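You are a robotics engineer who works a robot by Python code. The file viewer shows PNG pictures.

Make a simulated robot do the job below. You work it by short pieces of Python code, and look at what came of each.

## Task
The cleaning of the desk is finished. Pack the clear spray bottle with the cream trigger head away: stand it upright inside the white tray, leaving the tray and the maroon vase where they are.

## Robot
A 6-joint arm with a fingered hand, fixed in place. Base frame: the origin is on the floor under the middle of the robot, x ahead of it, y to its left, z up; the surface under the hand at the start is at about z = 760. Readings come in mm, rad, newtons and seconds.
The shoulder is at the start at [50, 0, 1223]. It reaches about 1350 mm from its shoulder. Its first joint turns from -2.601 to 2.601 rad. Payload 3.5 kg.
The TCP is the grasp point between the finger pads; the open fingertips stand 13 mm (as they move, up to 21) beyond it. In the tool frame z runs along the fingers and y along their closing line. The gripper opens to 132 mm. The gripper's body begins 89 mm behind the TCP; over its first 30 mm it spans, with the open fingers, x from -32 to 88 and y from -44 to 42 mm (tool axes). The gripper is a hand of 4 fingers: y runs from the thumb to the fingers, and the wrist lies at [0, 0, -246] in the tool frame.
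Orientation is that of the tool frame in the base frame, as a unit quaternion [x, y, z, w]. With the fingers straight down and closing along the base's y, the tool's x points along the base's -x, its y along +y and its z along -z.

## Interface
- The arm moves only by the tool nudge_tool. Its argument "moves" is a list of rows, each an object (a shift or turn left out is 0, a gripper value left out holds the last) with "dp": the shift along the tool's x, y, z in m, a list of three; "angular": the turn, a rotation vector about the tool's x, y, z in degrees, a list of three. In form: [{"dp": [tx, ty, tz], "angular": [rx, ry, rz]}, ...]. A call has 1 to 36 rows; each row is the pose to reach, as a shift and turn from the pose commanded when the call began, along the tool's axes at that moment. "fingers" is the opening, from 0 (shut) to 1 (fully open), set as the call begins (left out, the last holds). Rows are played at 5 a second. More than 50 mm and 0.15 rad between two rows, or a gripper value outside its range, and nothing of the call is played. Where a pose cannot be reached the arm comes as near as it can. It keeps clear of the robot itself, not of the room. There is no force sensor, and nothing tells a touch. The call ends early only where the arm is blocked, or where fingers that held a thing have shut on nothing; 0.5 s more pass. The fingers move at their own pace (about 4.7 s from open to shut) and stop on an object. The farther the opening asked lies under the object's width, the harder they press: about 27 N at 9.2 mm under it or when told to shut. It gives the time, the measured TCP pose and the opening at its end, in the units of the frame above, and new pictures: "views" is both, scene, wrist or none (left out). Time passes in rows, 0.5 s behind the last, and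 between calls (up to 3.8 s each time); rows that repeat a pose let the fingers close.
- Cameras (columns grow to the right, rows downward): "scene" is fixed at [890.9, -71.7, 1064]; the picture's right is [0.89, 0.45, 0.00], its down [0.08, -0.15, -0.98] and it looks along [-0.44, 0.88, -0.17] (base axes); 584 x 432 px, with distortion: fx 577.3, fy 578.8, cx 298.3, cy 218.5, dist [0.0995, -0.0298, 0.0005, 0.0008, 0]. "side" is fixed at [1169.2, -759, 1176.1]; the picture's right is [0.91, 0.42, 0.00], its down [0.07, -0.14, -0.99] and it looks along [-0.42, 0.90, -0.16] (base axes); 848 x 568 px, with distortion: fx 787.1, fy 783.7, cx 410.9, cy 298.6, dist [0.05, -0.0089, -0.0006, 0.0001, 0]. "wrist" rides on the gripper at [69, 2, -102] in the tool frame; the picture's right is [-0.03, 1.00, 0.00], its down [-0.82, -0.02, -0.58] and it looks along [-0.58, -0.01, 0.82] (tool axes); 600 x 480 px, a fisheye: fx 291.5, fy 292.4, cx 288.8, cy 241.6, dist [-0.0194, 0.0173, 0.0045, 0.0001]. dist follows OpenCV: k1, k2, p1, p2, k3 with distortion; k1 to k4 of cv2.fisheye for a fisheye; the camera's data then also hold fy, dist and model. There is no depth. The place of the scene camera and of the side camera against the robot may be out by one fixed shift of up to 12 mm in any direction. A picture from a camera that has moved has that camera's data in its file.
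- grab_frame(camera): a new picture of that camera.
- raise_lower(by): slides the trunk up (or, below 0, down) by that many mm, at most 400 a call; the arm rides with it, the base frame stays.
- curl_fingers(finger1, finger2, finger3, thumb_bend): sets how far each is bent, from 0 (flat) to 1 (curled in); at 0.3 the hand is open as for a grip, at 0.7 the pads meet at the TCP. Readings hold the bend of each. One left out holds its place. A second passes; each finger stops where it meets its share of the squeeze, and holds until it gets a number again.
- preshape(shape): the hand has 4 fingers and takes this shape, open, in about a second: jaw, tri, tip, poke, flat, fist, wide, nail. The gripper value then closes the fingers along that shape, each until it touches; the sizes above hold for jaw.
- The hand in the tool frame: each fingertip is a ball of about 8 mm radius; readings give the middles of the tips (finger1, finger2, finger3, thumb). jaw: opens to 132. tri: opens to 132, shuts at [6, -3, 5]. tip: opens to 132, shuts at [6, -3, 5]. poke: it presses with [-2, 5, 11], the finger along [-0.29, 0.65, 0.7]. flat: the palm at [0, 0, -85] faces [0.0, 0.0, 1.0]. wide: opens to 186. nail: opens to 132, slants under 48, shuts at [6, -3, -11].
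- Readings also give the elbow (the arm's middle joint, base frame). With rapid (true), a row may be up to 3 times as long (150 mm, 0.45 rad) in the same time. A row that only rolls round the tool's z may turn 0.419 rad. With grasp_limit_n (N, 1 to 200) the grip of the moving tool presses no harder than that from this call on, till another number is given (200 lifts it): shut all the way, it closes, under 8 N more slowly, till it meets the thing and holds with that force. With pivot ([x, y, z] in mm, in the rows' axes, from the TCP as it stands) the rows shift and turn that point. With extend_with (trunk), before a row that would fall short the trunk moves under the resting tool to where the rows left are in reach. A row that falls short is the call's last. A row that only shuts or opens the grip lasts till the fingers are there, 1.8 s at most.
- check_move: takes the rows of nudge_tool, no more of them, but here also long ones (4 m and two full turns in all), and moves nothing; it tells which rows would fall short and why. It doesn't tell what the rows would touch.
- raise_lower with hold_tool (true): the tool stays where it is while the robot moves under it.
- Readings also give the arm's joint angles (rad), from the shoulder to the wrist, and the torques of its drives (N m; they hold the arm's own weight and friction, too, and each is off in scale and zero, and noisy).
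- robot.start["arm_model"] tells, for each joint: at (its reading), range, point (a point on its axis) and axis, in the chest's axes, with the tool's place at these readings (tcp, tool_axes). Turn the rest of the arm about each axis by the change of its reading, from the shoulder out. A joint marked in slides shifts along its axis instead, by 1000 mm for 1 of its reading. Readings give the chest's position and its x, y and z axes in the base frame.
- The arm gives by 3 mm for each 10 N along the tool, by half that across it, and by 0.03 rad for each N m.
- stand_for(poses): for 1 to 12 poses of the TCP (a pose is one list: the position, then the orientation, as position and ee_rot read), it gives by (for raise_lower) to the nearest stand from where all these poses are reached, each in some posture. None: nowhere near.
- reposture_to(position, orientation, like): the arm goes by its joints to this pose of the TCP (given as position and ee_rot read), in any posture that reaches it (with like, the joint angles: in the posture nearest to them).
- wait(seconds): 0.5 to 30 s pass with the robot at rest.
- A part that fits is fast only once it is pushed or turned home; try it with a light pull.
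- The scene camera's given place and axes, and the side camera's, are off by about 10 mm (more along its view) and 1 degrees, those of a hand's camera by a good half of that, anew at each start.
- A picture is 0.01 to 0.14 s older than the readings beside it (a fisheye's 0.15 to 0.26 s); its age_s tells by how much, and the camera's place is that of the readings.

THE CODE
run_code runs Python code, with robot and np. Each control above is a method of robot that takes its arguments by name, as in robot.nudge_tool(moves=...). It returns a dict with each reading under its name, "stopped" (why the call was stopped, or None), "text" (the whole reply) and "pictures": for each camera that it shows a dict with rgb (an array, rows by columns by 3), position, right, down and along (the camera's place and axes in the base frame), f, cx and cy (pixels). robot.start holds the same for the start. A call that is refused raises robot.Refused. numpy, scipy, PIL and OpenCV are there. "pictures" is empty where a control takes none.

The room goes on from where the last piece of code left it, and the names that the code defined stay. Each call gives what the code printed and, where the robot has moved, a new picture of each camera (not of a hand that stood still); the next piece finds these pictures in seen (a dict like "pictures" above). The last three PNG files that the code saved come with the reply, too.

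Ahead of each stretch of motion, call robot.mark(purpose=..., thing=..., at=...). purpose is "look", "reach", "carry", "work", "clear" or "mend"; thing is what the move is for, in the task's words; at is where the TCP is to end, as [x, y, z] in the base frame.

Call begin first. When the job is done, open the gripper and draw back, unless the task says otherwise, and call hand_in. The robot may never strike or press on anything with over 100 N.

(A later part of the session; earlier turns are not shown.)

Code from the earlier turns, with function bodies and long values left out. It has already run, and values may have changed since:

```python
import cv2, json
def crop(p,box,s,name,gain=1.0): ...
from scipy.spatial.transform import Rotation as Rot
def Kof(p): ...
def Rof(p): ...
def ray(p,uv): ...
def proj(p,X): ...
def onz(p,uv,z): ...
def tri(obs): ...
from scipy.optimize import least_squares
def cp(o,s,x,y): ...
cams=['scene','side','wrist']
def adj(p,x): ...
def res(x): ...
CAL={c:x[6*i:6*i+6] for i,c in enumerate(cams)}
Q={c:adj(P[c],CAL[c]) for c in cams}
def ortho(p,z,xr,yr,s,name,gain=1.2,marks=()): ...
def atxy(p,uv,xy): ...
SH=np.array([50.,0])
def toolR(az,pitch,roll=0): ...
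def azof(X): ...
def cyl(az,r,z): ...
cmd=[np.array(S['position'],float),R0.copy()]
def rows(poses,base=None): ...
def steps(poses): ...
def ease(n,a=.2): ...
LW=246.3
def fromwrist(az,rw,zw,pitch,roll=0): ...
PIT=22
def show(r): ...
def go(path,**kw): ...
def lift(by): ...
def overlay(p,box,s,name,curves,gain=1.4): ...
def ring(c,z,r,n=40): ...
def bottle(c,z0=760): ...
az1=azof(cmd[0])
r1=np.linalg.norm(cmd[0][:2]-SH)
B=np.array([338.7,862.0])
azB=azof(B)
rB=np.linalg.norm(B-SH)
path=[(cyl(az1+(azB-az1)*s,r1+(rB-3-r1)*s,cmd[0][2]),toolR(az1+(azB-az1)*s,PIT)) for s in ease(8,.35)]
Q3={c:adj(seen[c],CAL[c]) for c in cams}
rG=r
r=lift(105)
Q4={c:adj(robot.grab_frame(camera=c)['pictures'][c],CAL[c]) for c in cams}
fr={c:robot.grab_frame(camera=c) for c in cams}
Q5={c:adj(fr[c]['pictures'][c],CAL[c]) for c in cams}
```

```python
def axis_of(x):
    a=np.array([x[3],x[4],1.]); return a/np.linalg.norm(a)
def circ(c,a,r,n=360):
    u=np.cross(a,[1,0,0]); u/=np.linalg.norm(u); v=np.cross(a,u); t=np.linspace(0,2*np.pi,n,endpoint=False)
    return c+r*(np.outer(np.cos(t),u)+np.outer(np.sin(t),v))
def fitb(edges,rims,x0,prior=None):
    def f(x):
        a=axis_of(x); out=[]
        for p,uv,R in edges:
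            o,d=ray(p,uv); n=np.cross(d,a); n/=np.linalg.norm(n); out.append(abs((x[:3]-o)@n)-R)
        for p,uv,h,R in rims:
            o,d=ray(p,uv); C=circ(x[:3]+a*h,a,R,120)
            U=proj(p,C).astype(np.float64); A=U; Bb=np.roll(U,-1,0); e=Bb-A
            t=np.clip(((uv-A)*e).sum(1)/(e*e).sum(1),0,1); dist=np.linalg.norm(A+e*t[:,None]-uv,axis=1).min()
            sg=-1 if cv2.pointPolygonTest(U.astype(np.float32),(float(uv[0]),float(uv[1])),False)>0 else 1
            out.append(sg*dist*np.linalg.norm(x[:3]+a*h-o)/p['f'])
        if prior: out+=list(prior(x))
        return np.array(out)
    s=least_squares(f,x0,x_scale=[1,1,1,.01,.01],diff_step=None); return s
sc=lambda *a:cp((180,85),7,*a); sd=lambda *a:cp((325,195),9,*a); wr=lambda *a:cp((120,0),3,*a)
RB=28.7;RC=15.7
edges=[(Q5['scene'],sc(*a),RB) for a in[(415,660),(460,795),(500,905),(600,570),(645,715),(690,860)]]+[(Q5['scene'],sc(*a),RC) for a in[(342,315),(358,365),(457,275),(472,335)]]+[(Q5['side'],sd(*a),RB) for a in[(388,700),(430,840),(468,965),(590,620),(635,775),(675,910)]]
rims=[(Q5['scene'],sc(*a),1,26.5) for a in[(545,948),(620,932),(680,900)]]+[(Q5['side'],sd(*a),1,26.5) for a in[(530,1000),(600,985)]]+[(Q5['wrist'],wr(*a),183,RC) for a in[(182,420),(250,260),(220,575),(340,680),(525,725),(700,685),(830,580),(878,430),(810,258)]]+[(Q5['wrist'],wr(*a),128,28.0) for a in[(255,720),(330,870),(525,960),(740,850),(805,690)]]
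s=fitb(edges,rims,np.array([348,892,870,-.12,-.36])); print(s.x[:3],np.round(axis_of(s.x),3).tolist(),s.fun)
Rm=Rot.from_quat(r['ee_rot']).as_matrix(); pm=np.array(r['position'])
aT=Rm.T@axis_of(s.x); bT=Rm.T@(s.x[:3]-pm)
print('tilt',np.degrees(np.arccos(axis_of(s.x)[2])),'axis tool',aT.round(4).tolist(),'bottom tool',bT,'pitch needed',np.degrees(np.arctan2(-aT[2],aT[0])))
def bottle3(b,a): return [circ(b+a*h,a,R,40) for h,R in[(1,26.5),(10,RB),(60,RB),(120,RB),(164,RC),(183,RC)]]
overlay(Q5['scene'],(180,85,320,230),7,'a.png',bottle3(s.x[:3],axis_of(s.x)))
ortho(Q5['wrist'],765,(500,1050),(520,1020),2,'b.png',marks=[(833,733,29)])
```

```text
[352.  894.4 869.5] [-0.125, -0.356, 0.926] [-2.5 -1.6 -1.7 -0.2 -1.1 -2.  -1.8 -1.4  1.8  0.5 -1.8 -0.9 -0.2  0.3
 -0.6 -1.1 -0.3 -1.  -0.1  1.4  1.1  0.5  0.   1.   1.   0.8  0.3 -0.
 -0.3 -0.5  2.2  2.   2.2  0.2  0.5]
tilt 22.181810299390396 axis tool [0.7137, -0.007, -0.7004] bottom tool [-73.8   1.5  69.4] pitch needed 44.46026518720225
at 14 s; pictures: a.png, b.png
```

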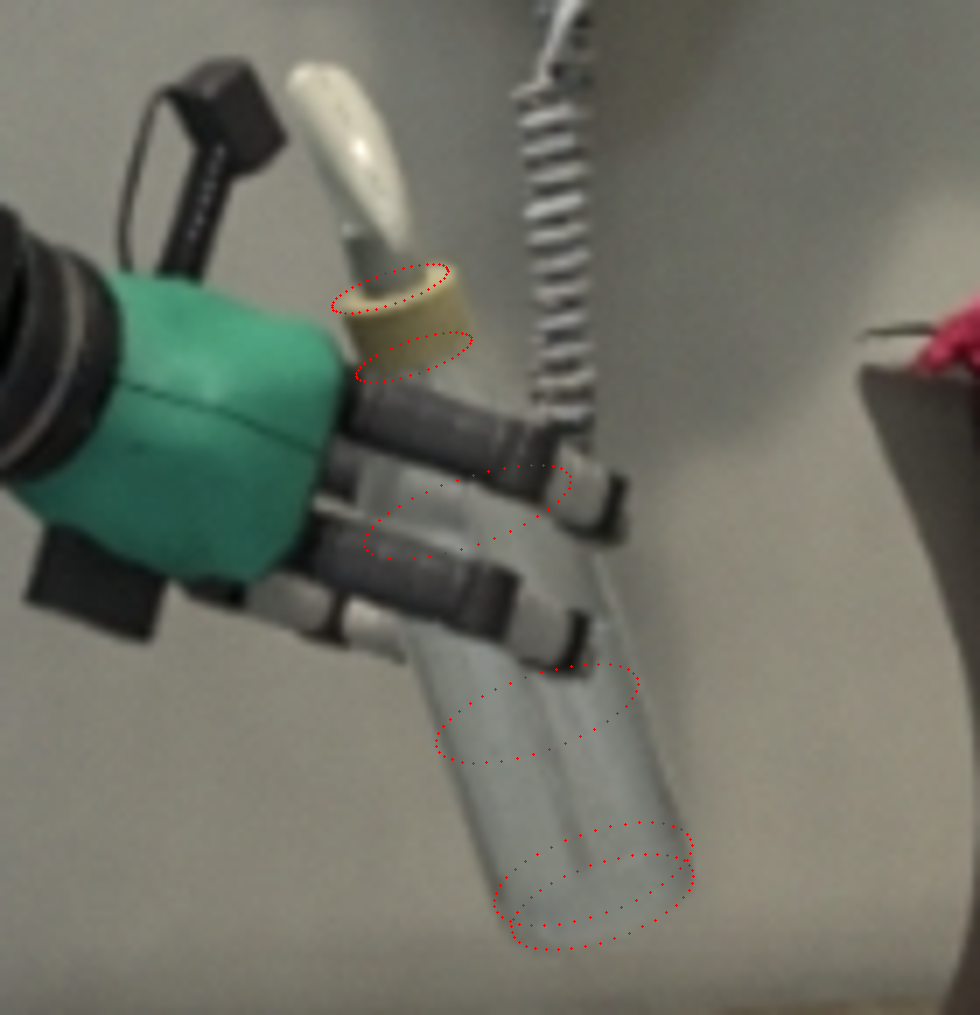

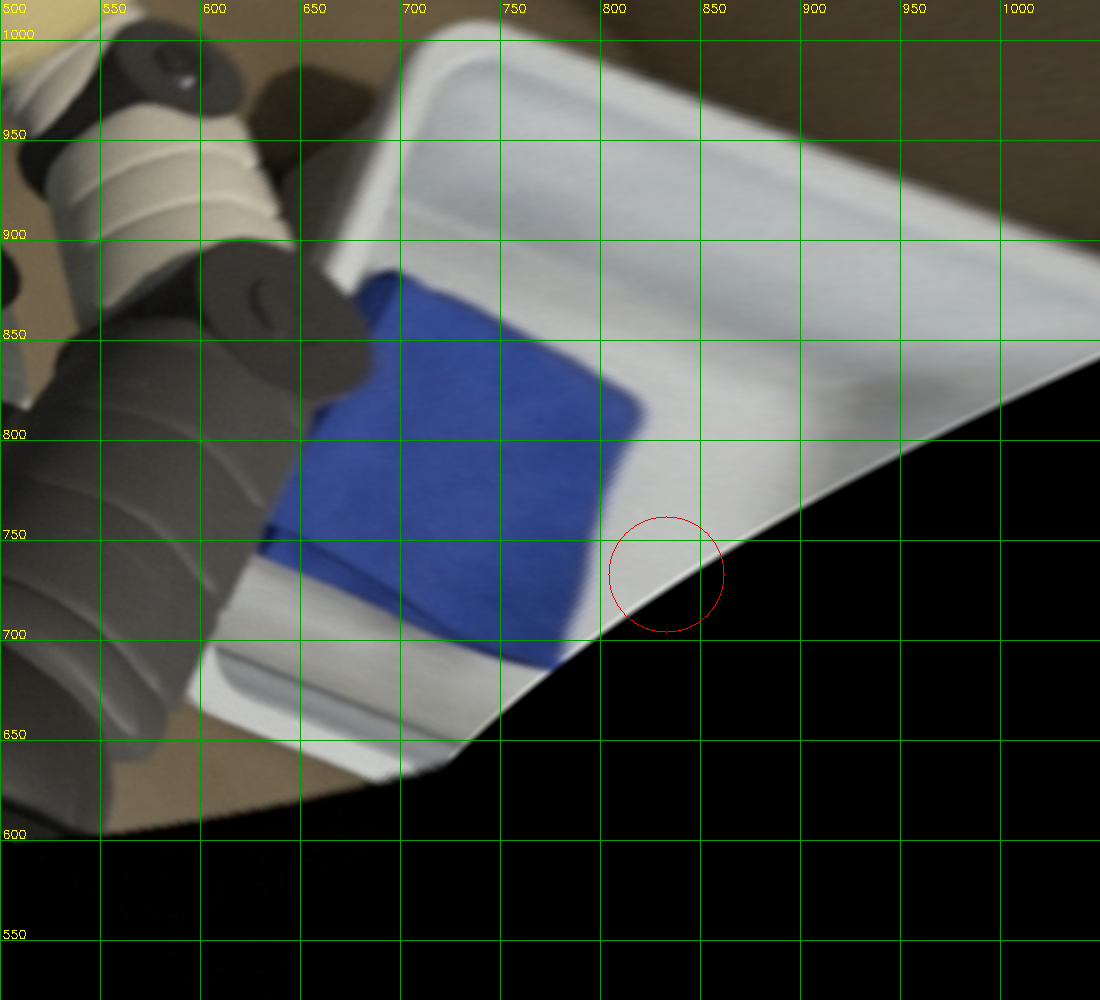

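```python
def fitb2(edges,rims,x0,Rm,pm,ylat=0.7):
    pr=lambda x:[((Rm.T@(x[:3]+axis_of(x)*h-pm))[1]-ylat)*3 for h in (60,183)]
    return fitb(edges,rims,x0,pr)
e2=[(p,uv,27.6 if R==RB else R) for p,uv,R in edges]
s2=fitb2(e2,rims[:5],s.x,Rm,pm); print(s2.fun)
aT2=Rm.T@axis_of(s2.x); bT2=Rm.T@(s2.x[:3]-pm); print(bT2,np.degrees(np.arctan2(-aT2[2],aT2[0])), 'height of TCP over bottom',-bT2@aT2)
TC=np.array([741.5,775]); U=np.array([.923,-.385]); V=np.array([.385,.923])
def rrect(a,b,rad,z,n=14):
    out=[]
    for k,(sx,sy) in enumerate([(1,1),(-1,1),(-1,-1),(1,-1)]):
        for t in np.linspace(0,np.pi/2,5)+k*np.pi/2: out.append([sx*(a-rad)+rad*np.cos(t),sy*(b-rad)+rad*np.sin(t)])
    for t in np.linspace(-1,1,n): out+=[[t*(a-rad),b],[t*(a-rad),-b],[a,t*(b-rad)],[-a,t*(b-rad)]]
    o=np.array(out); return np.c_[TC+np.outer(o[:,0],U)+np.outer(o[:,1],V),np.full(len(o),z)]
spot=TC+94*U-20*V; print('spot',spot)
tr=[rrect(181,147,30,826),rrect(156,122,18,760),ring(spot,763,28.5)]
overlay(Q['scene'],(290,220,584,400),4,'a.png',tr)
overlay(Q['side'],(400,300,670,450),4,'b.png',tr)
overlay(Q['wrist'],(280,270,450,410),7,'c.png',tr,gain=1.1)
```

```text
[-0.7 -0.2 -0.7  0.1 -0.3 -0.7 -0.2  0.1  0.2 -1.  -0.1  0.4  0.7  0.7
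  0.4  0.3 -0.5 -1.3 -0.4  1.2  0.9 -0.   0. ]
[-74.    0.7  70.1] 44.02128004161547 height of TCP over bottom 101.94273018641228
spot [820.6 720.3]
at 14 s; pictures: a.png, b.png, c.png
```

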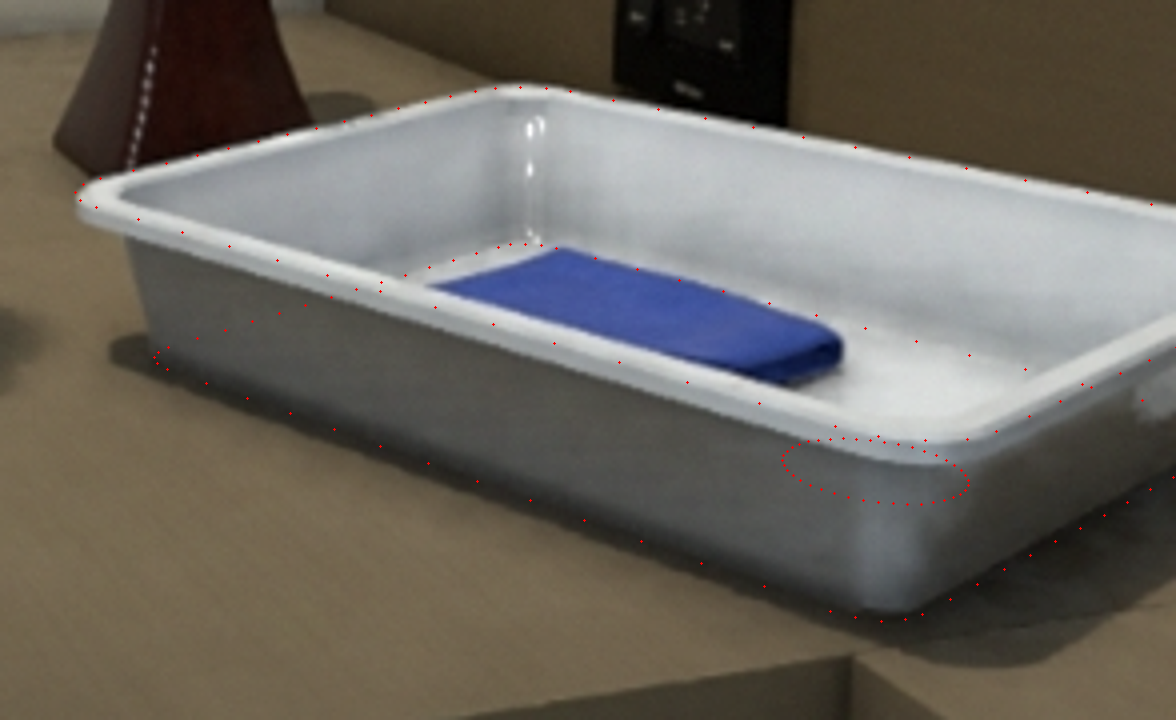

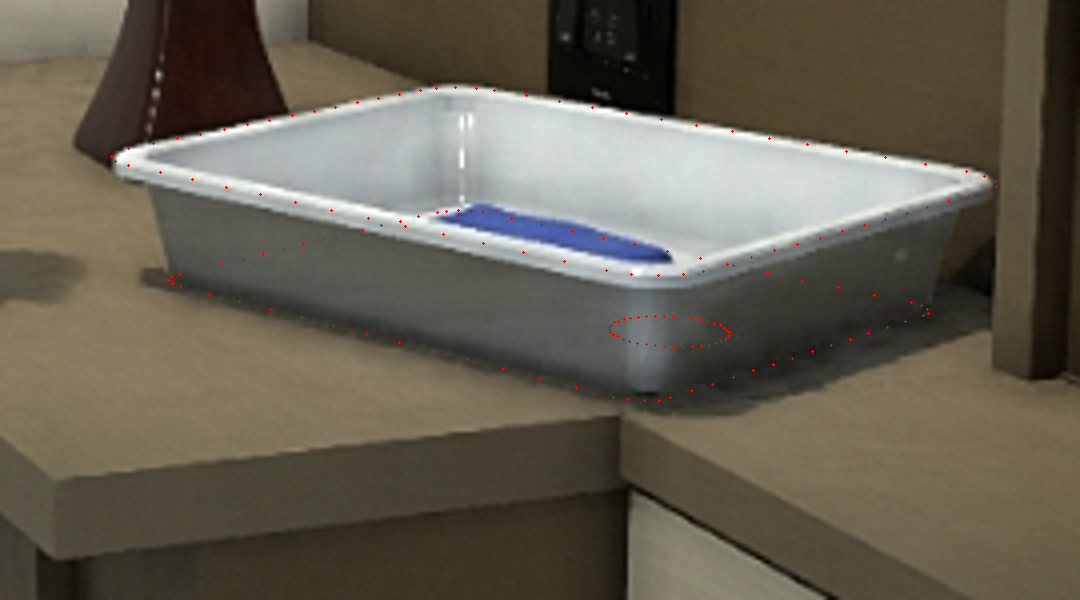

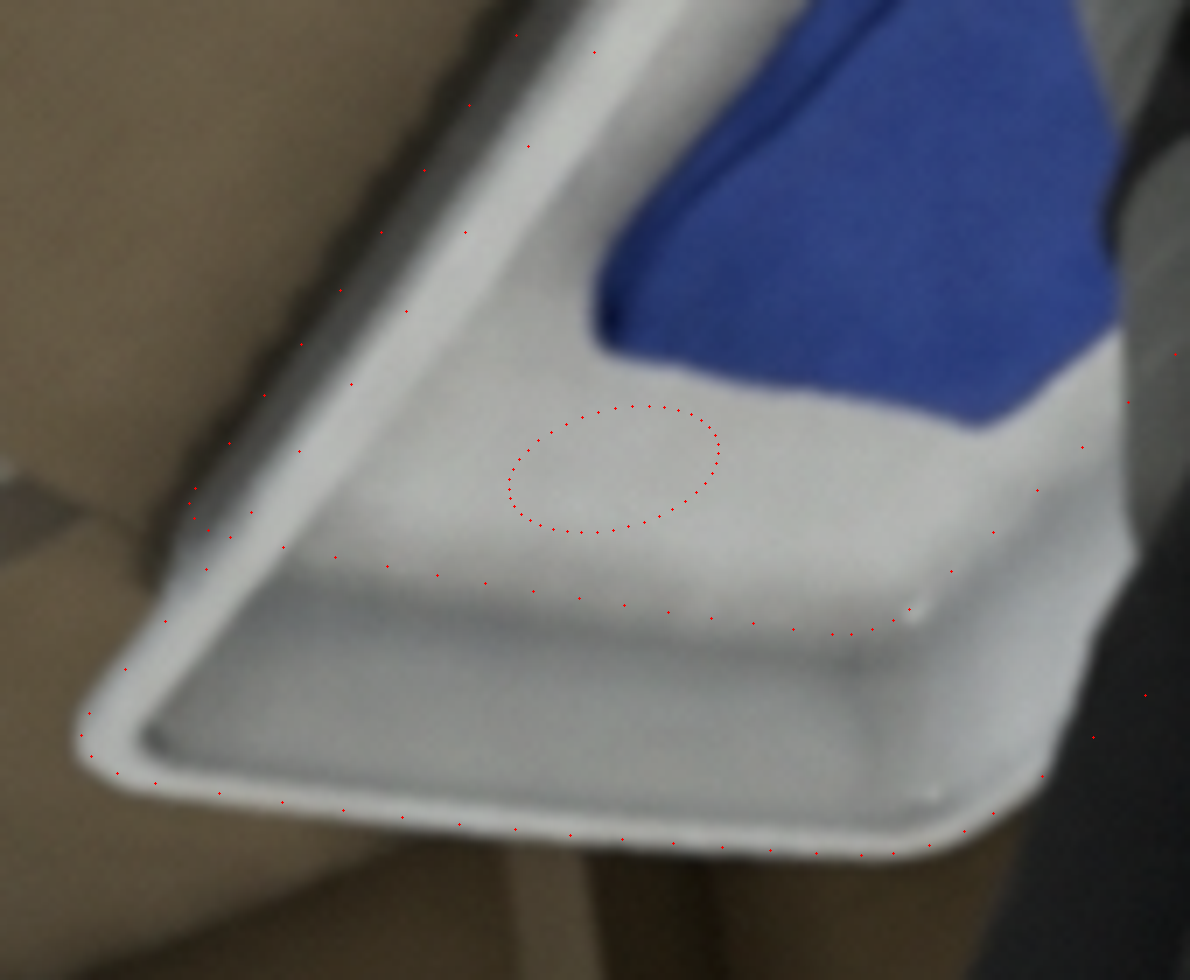

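```python
spot=TC+96*U-20*V
bT=(bT+bT2)/2; PF=43.9
zw=(cmd[0]-cmd[1][:,2]*LW)[2]
def pose_for_bottom(xy,pitch,zw,bT=bT):
    def f(q):
        p,R=fromwrist(q[0],q[1],zw,pitch); return (p+R@bT)[:2]-xy
    q=least_squares(f,[azof(xy),np.linalg.norm(xy-SH)-220]).x
    return fromwrist(q[0],q[1],zw,pitch)
b0=(cmd[0]+cmd[1]@bT)[:2]
N=30
s1=np.r_[ease(26,.4),np.ones(N-26)]; s2_=np.r_[np.zeros(N-14),ease(14,.45)]
nrm=np.array([-.35,-.94])
path=[pose_for_bottom(b0+(spot-b0)*a+nrm*25*np.sin(np.pi*a),PIT+(PF-PIT)*b,zw) for a,b in zip(s1,s2_)]
ok=True
for p,R in path:
    b=p+R@bT; C=circ(b,R@aT2,28.5,24); u=(b[:2]-TC)@U; v=(b[:2]-TC)@V
    print(p,'u,v %.0f %.0f low %.0f  vase %.0f'%(u,v,C[:,2].min(),np.linalg.norm(C[:,:2]-[458,922],axis=1).min()))
    if -230<u<-120 and C[:,2].min()<848: ok=False
    if u<80 and C[:,2].min()<797: ok=False
chk=robot.check_move(moves=rows(path))['text']; print(ok,steps(path),chk)
if ok and chk.startswith('every'):
    robot.mark(purpose='carry',thing='clear spray bottle',at=[float(path[-1][0][0]),float(path[-1][0][1]),865.])
    r=go(path)
```

```text
[339.1 858.4 964.6] u,v -405 -41 low 859  vase 82
[343.  856.2 964.6] u,v -400 -41 low 859  vase 79
[349.6 852.5 964.6] u,v -393 -42 low 859  vase 74
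[358.7 847.3 964.6] u,v -382 -44 low 859  vase 67
[370.6 840.7 964.6] u,v -368 -45 low 859  vase 60
[385.  832.6 964.6] u,v -351 -47 low 859  vase 54
[402.2 823.3 964.6] u,v -330 -49 low 859  vase 50
[422.  812.7 964.6] u,v -307 -51 low 859  vase 52
[444.7 801.1 964.6] u,v -281 -53 low 859  vase 62
[470.2 788.7 964.6] u,v -251 -55 low 859  vase 78
[498.5 776.  964.6] u,v -219 -56 low 859  vase 101
[527.2 764.1 964.6] u,v -187 -56 low 859  vase 128
[556.2 753.1 964.6] u,v -154 -55 low 859  vase 155
[585.6 743.2 964.6] u,v -122 -54 low 859  vase 183
[615.4 734.1 964.6] u,v -90 -51 low 859  vase 213
[645.6 726.  964.6] u,v -58 -47 low 859  vase 242
[673.7 719.5 963.7] u,v -29 -43 low 858  vase 269
[699.7 714.7 961.1] u,v -2 -39 low 856  vase 294
[723.3 711.5 956.6] u,v 21 -35 low 851  vase 316
[744.7 709.5 950.5] u,v 41 -31 low 845  vase 335
[763.7 708.7 942.7] u,v 58 -28 low 837  vase 351
[780.3 709.1 933.3] u,v 71 -25 low 828  vase 365
[794.5 710.5 922.9] u,v 82 -23 low 817  vase 375
[805.8 712.4 912.9] u,v 90 -21 low 808  vase 382
[813.5 714.5 904.4] u,v 94 -20 low 800  vase 387
[817.7 716.7 897.6] u,v 96 -20 low 794  vase 388
[819.7 718.6 892.5] u,v 96 -20 low 790  vase 388
[821.2 720.  888.9] u,v 96 -20 low 787  vase 388
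[822.1 720.8 886.8] u,v 96 -20 low 785  vase 388
[822.4 721.  886.1] u,v 96 -20 low 784  vase 388
True (np.float64(31.27615250377014), 0.05029644622914958) every row is in reach
fingertips at the last pose, as now bent (base frame): [[856.0, 710.0, 894.0], [838.0, 692.0, 869.0], [795.0, 738.0, 869.0], [814.0, 755.0, 896.0]]
stopped None
t 20.2
position [822.9, 721.4, 884.7]
ee_rot [0.857, 0.336, 0.363, -0.142]
grip_width 47.4
bend [0.57, 0.56, 0.55, 0.56]
fingertips [[18.0, 29.9, 4.9], [-18.3, 31.1, 4.6], [-17.4, -31.9, 4.7], [18.5, -31.5, 5.0]]
joint angles [-0.75, 0.0, 0.201, 0.201, -0.002, -0.768, 1.573]
joint torques [0.06, -0.08, -0.38, -0.34, 0.05, 1.35, 0.01]
chest position [0.7, 0.7, 1056.6]
at 20 s; pictures: scene, wrist, side
```

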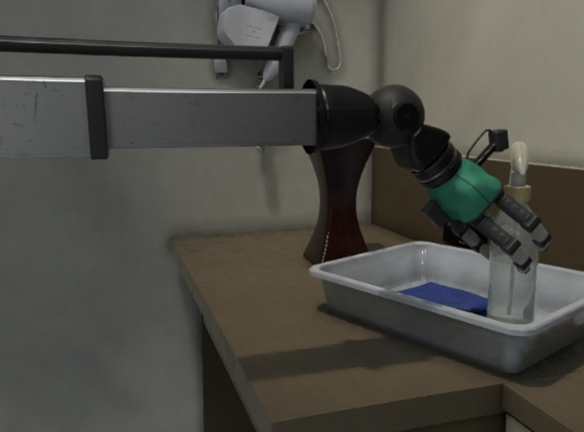

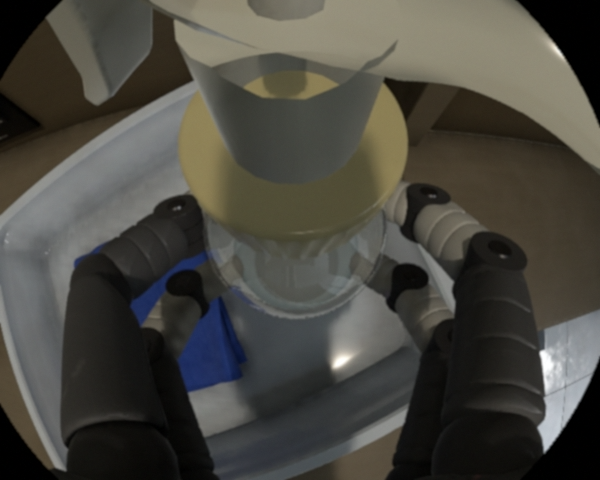

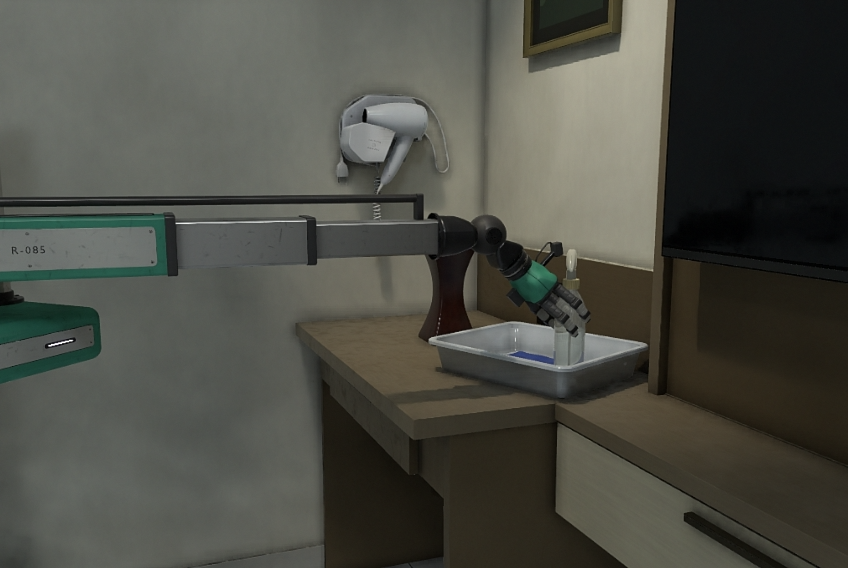

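```python
Q6={c:adj(seen[c],CAL[c]) for c in cams}
Rm=Rot.from_quat(r['ee_rot']).as_matrix(); pm=np.array(r['position']); b=pm+Rm@bT; print(b,(Rm@aT2).round(3).tolist())
up=np.array([0,0,1.])
overlay(Q6['scene'],(440,120,584,340),5,'a.png',bottle3(b,up))
overlay(Q6['side'],(515,235,625,380),8,'b.png',bottle3(b,up))
ortho(Q6['wrist'],765,(600,1000),(560,960),2.4,'c.png',marks=[(b[0],b[1],28.5)],gain=1.6)
```

```text
[822.7 719.7 783.1] [0.001, 0.001, 1.0]
at 20 s; pictures: a.png, b.png, c.png
```

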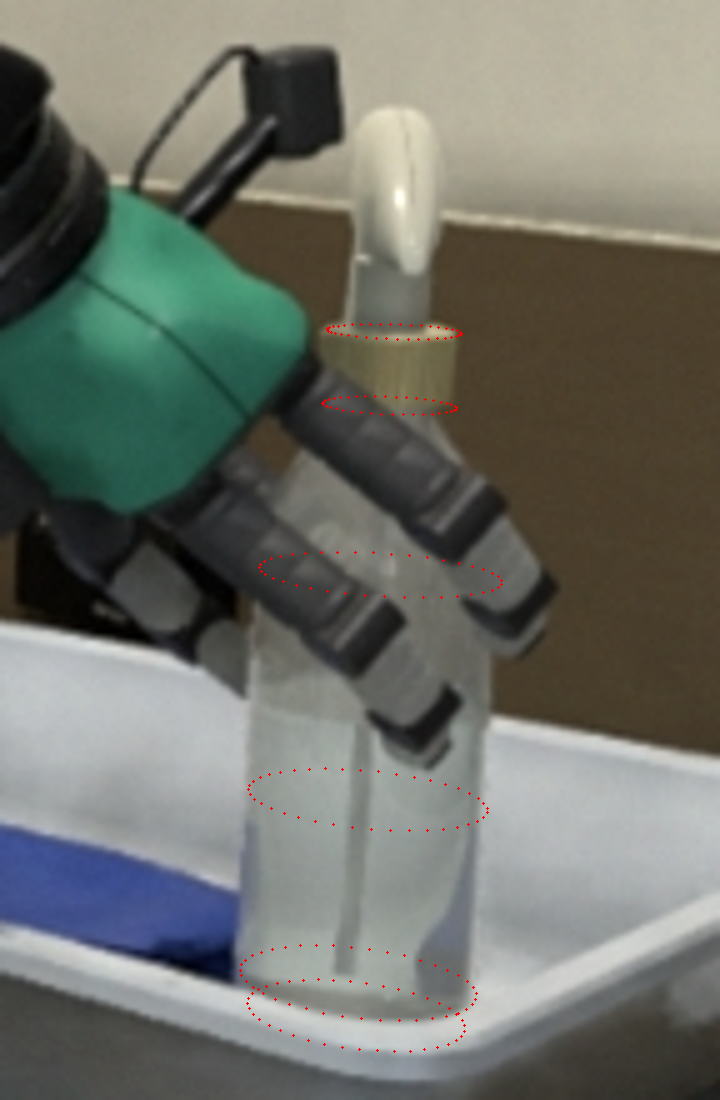

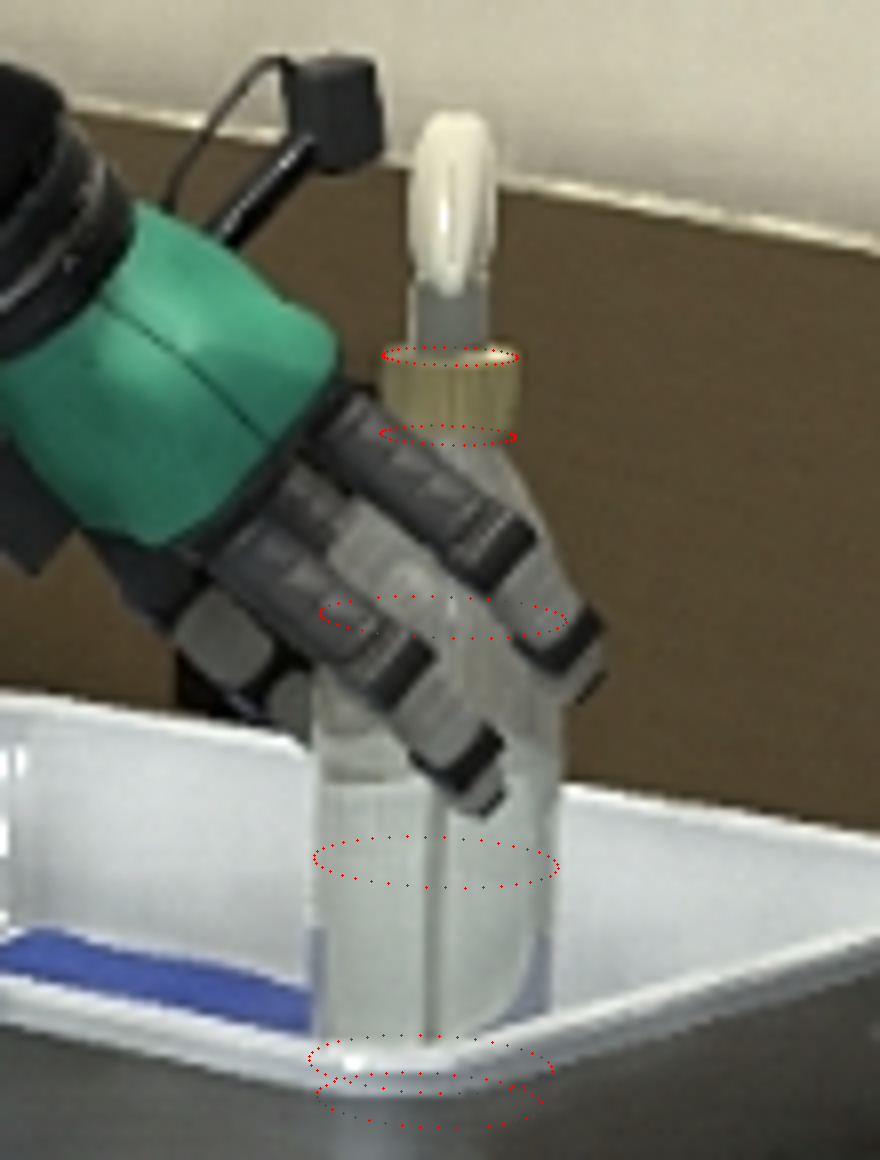

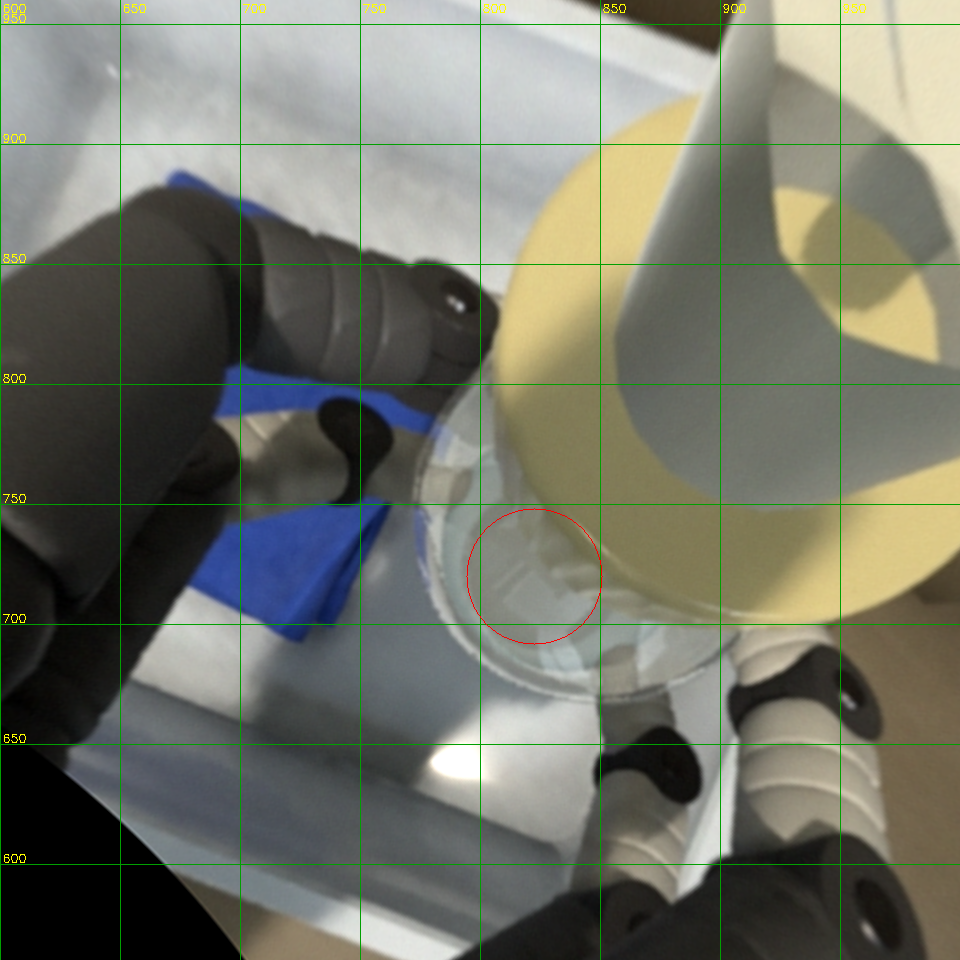

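```python
robot.mark(purpose='carry',thing='clear spray bottle',at=[822.9,721.4,863.7])
r=lift(-21)
Q7={c:adj(robot.grab_frame(camera=c)['pictures'][c],CAL[c]) for c in cams}
Rm=Rot.from_quat(r['ee_rot']).as_matrix(); pm=np.array(r['position']); b=pm+Rm@bT; print(b)
overlay(Q7['scene'],(440,130,584,350),5,'a.png',bottle3(b,up))
```

```text
stopped None
t 21.1
position [824.5, 721.2, 864.5]
ee_rot [0.856, 0.337, 0.363, -0.144]
grip_width 47.4
bend [0.57, 0.56, 0.55, 0.56]
fingertips [[18.0, 29.9, 4.9], [-18.3, 31.1, 4.6], [-17.4, -31.9, 4.7], [18.5, -31.5, 5.0]]
joint angles [-0.75, 0.0, 0.201, 0.201, 0.0, -0.768, 1.573]
joint torques [0.17, -0.08, -0.53, -0.56, 0.1, 0.37, -0.03]
chest position [0.8, 0.9, 1036.3]
[824.3 719.8 762.9]
at 21 s; pictures: scene, wrist, side, a.png
```

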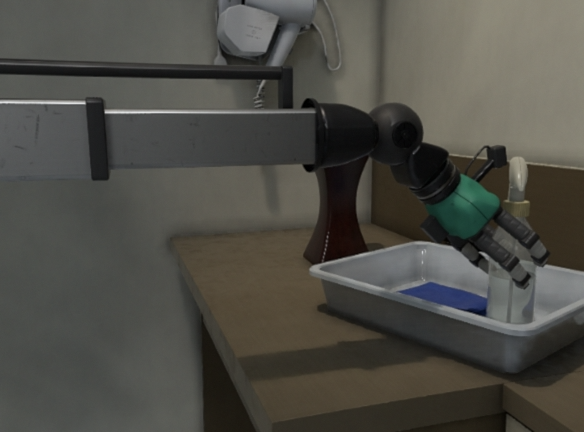

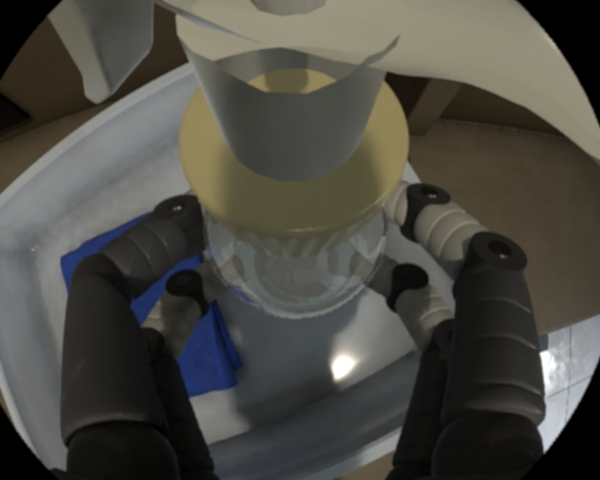

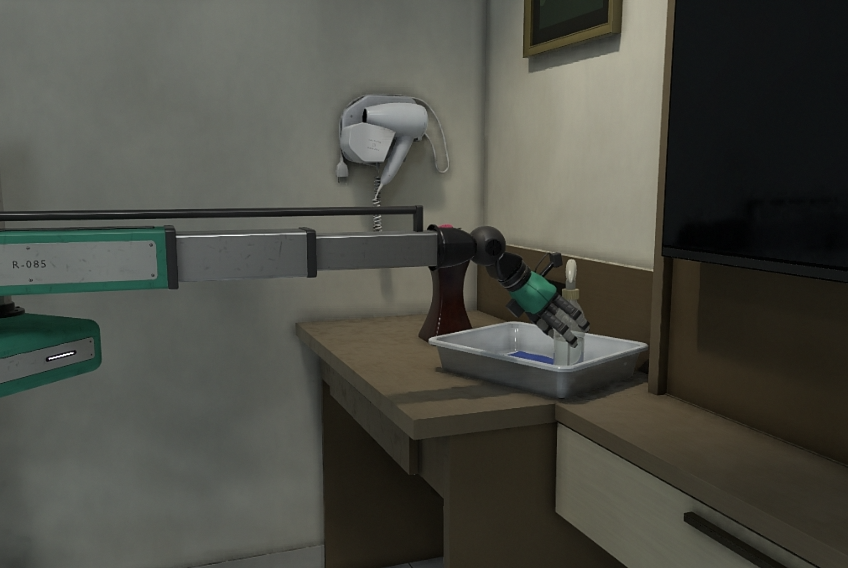

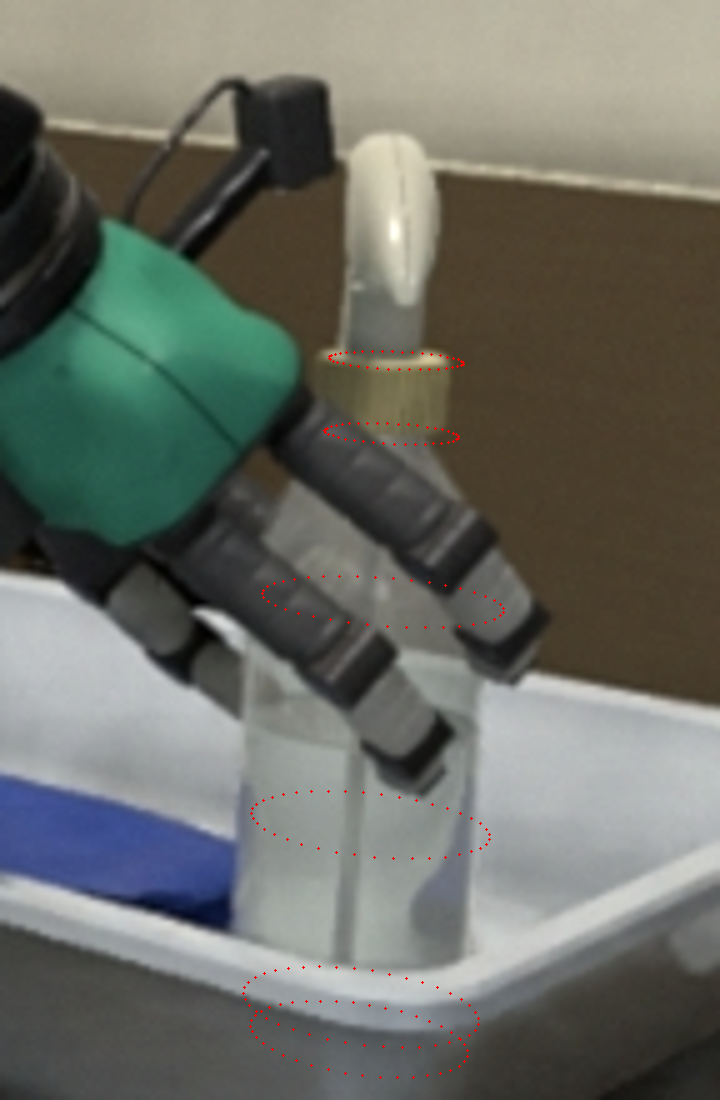

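```python
w=cmd[0]-cmd[1][:,2]*LW; azw=azof(w); rw=np.linalg.norm(w[:2]-SH)
sa=ease(13,.35); sb=np.r_[np.zeros(4),ease(9,.4)]
back=[fromwrist(azw,rw-235*a,w[2],PF+(22-PF)*b_) for a,b_ in zip(sa,sb)]
robot.mark(purpose='clear',thing='clear spray bottle',at=[float(v) for v in back[-1][0]])
r=go([tuple(cmd)],fingers=0.7)
```

```text
stopped None
t 22.8
position [823.7, 720.2, 865.3]
ee_rot [0.857, 0.337, 0.363, -0.143]
grip_width 88.2
bend [0.42, 0.42, 0.42, 0.44]
fingertips [[18.1, 53.6, 4.0], [-18.3, 54.0, 5.6], [-18.3, -53.8, 4.2], [17.7, -54.0, 4.6]]
joint angles [-0.75, 0.0, 0.201, 0.201, -0.002, -0.771, 1.573]
joint torques [0.07, -0.08, -0.1, -0.27, 0.02, 0.81, 0.01]
chest position [0.9, 1.0, 1036.3]
at 23 s; pictures: scene, wrist, side
```

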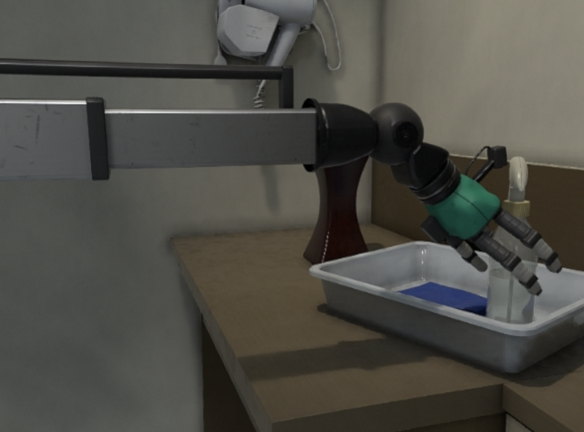

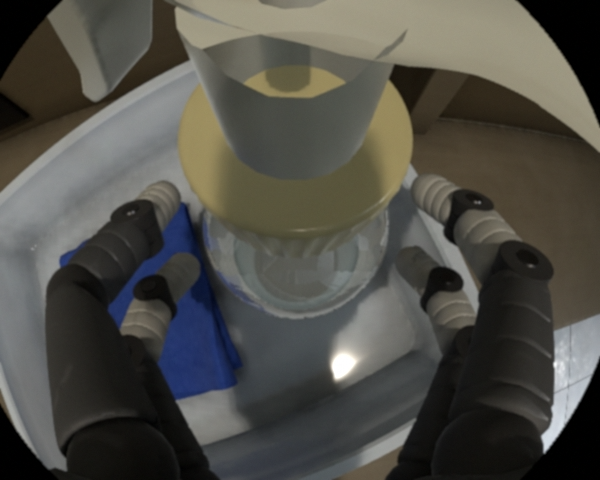

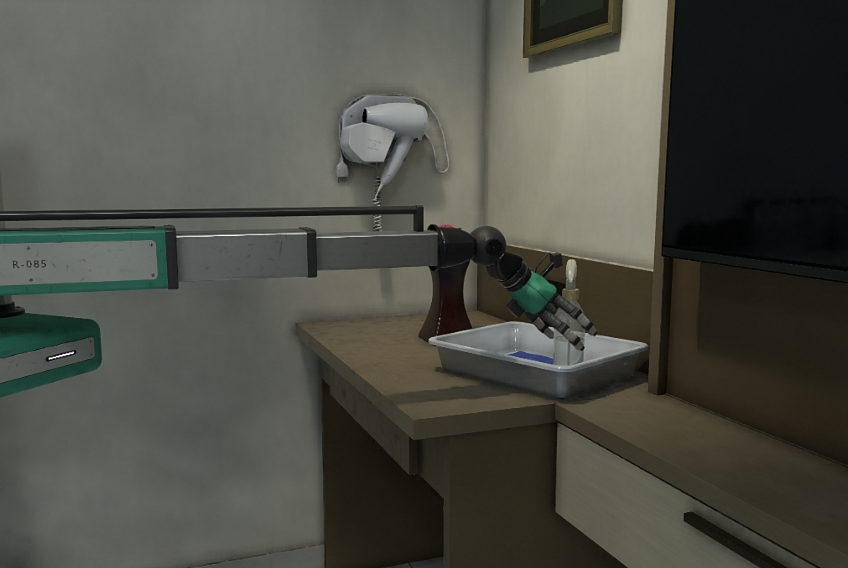

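```python
chk=robot.check_move(moves=rows(back))['text']; print(steps(back),chk)
if chk.startswith('every'):
    robot.mark(purpose='clear',thing='clear spray bottle',at=[float(v) for v in back[-1][0]])
    r=go(back,fingers=1.0)
    Q8={c:adj(robot.grab_frame(camera=c)['pictures'][c],CAL[c]) for c in cams}
    bb=np.array([821.5,719.5,763])
    overlay(Q8['scene'],(290,110,584,400),4,'a.png',bottle3(bb,up)+tr[:2])
    overlay(Q8['side'],(400,210,670,420),4,'b.png',bottle3(bb,up)+tr[:2]+[np.array([[376.5,1009.2,761.9]])])
    overlay(Q8['wrist'],(50,0,500,300),2,'c.png',bottle3(bb,up)+tr[:2])
```

```text
(np.float64(25.76285280360484), 0.07020497868736383) every row is in reach
fingertips at the last pose, as now bent (base frame): [[734.0, 564.0, 958.0], [724.0, 555.0, 925.0], [650.0, 634.0, 925.0], [660.0, 643.0, 958.0]]
stopped None
t 25.9
position [689.8, 594.8, 942.9]
ee_rot [0.773, 0.304, 0.52, -0.201]
grip_width 131.2
bend [0.3, 0.3, 0.3, 0.31]
fingertips [[17.9, 74.3, 4.6], [-17.7, 73.6, 4.9], [-18.1, -74.9, 4.3], [19.1, -73.8, 5.6]]
joint angles [-0.752, 0.0, 0.082, 0.082, -0.012, -0.389, 1.578]
joint torques [-0.44, -0.07, 0.03, 0.04, -0.07, 1.13, 0.06]
chest position [0.9, 1.0, 1036.7]
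at 26 s; pictures: scene, wrist, side, a.png, b.png, c.png
```

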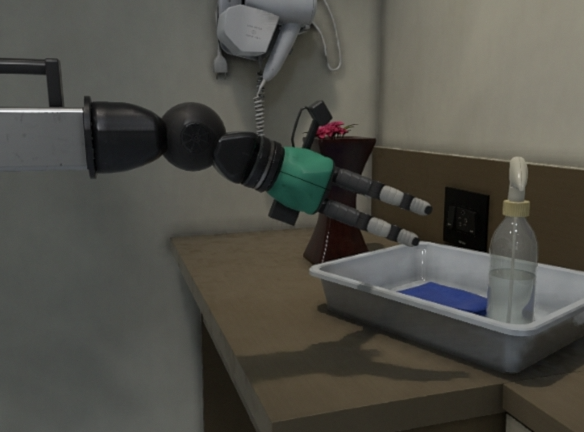

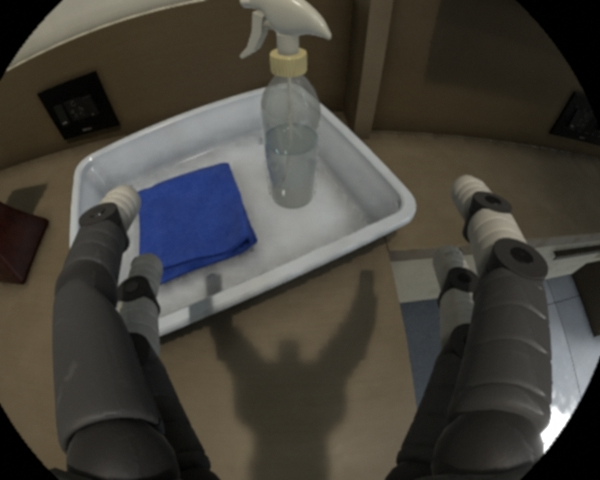

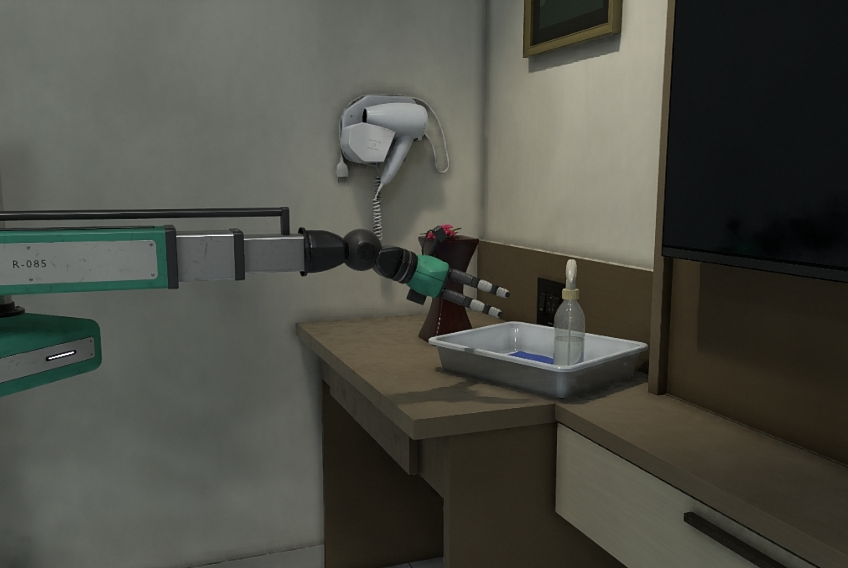

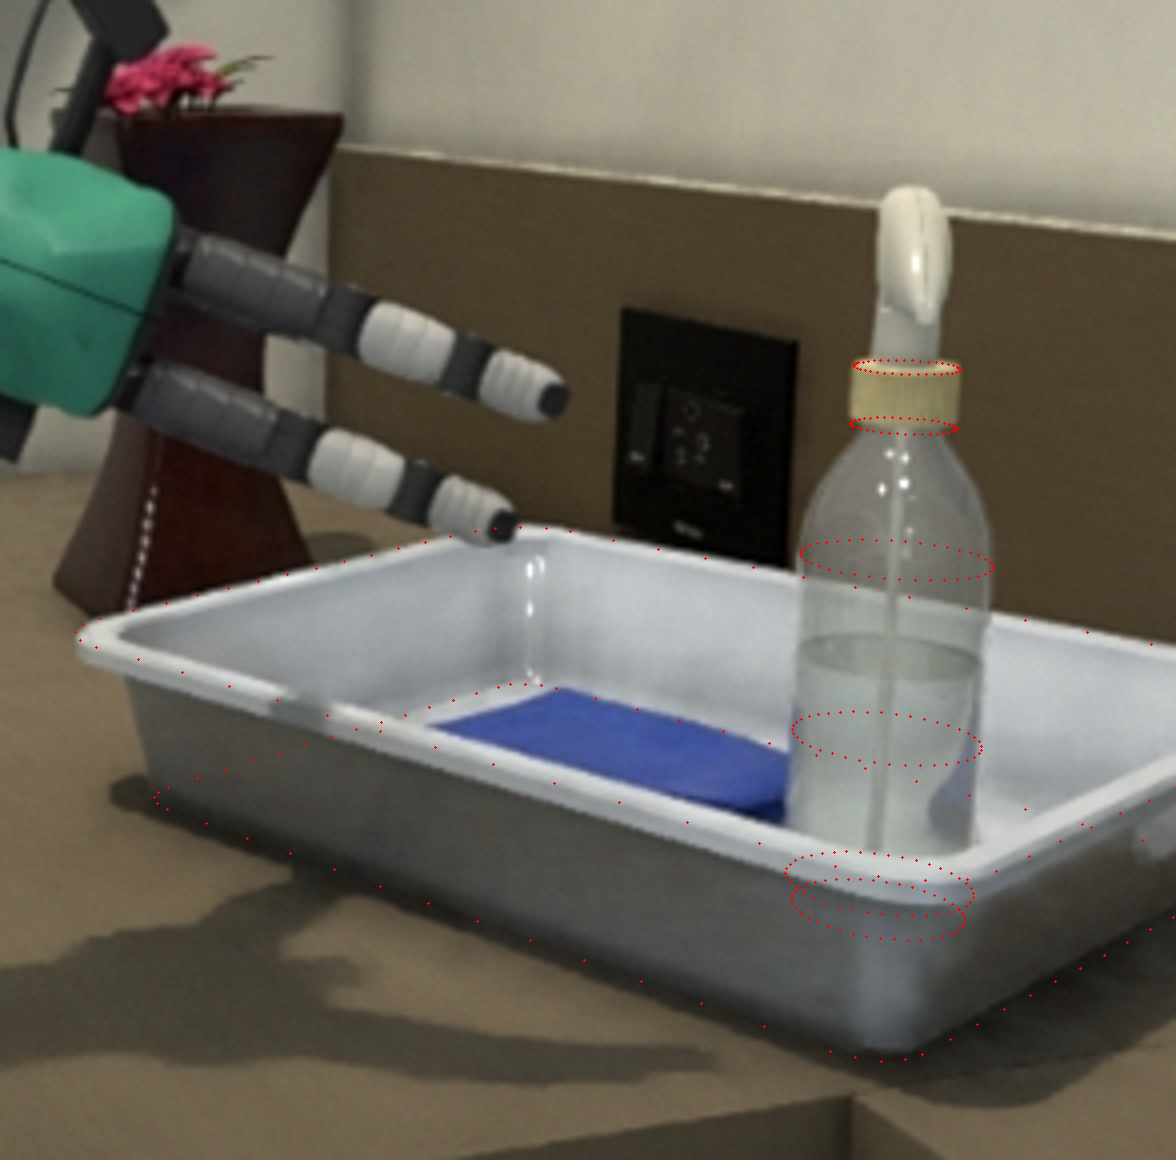

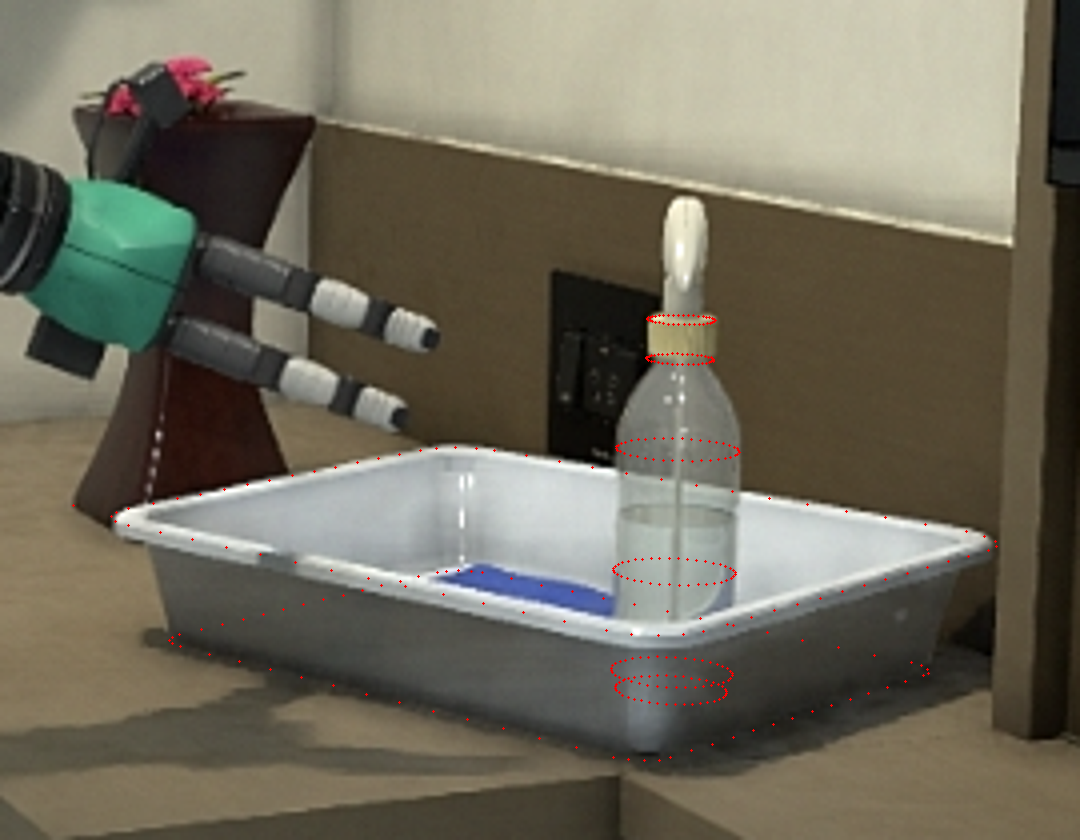

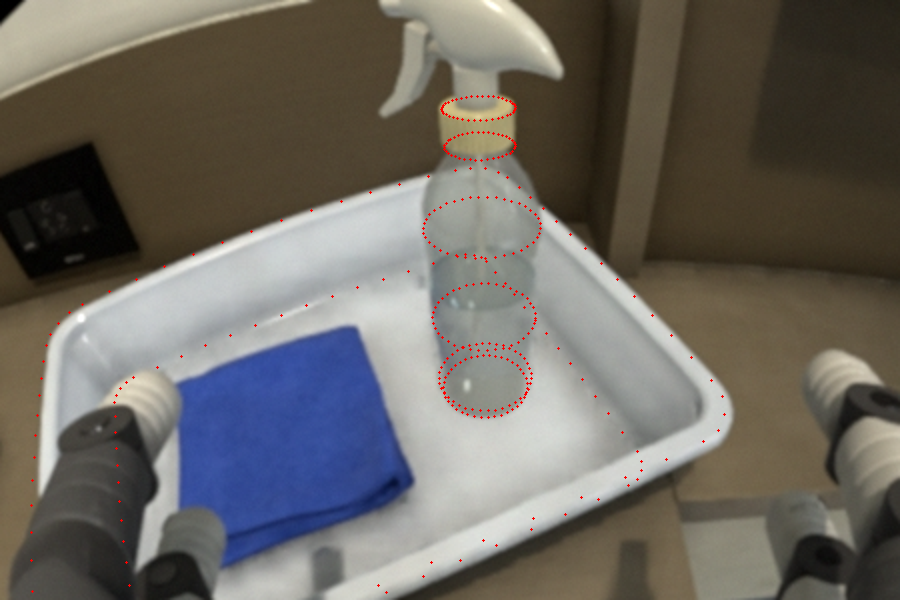

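Request:
hand_in()

```text
Handed in.
```

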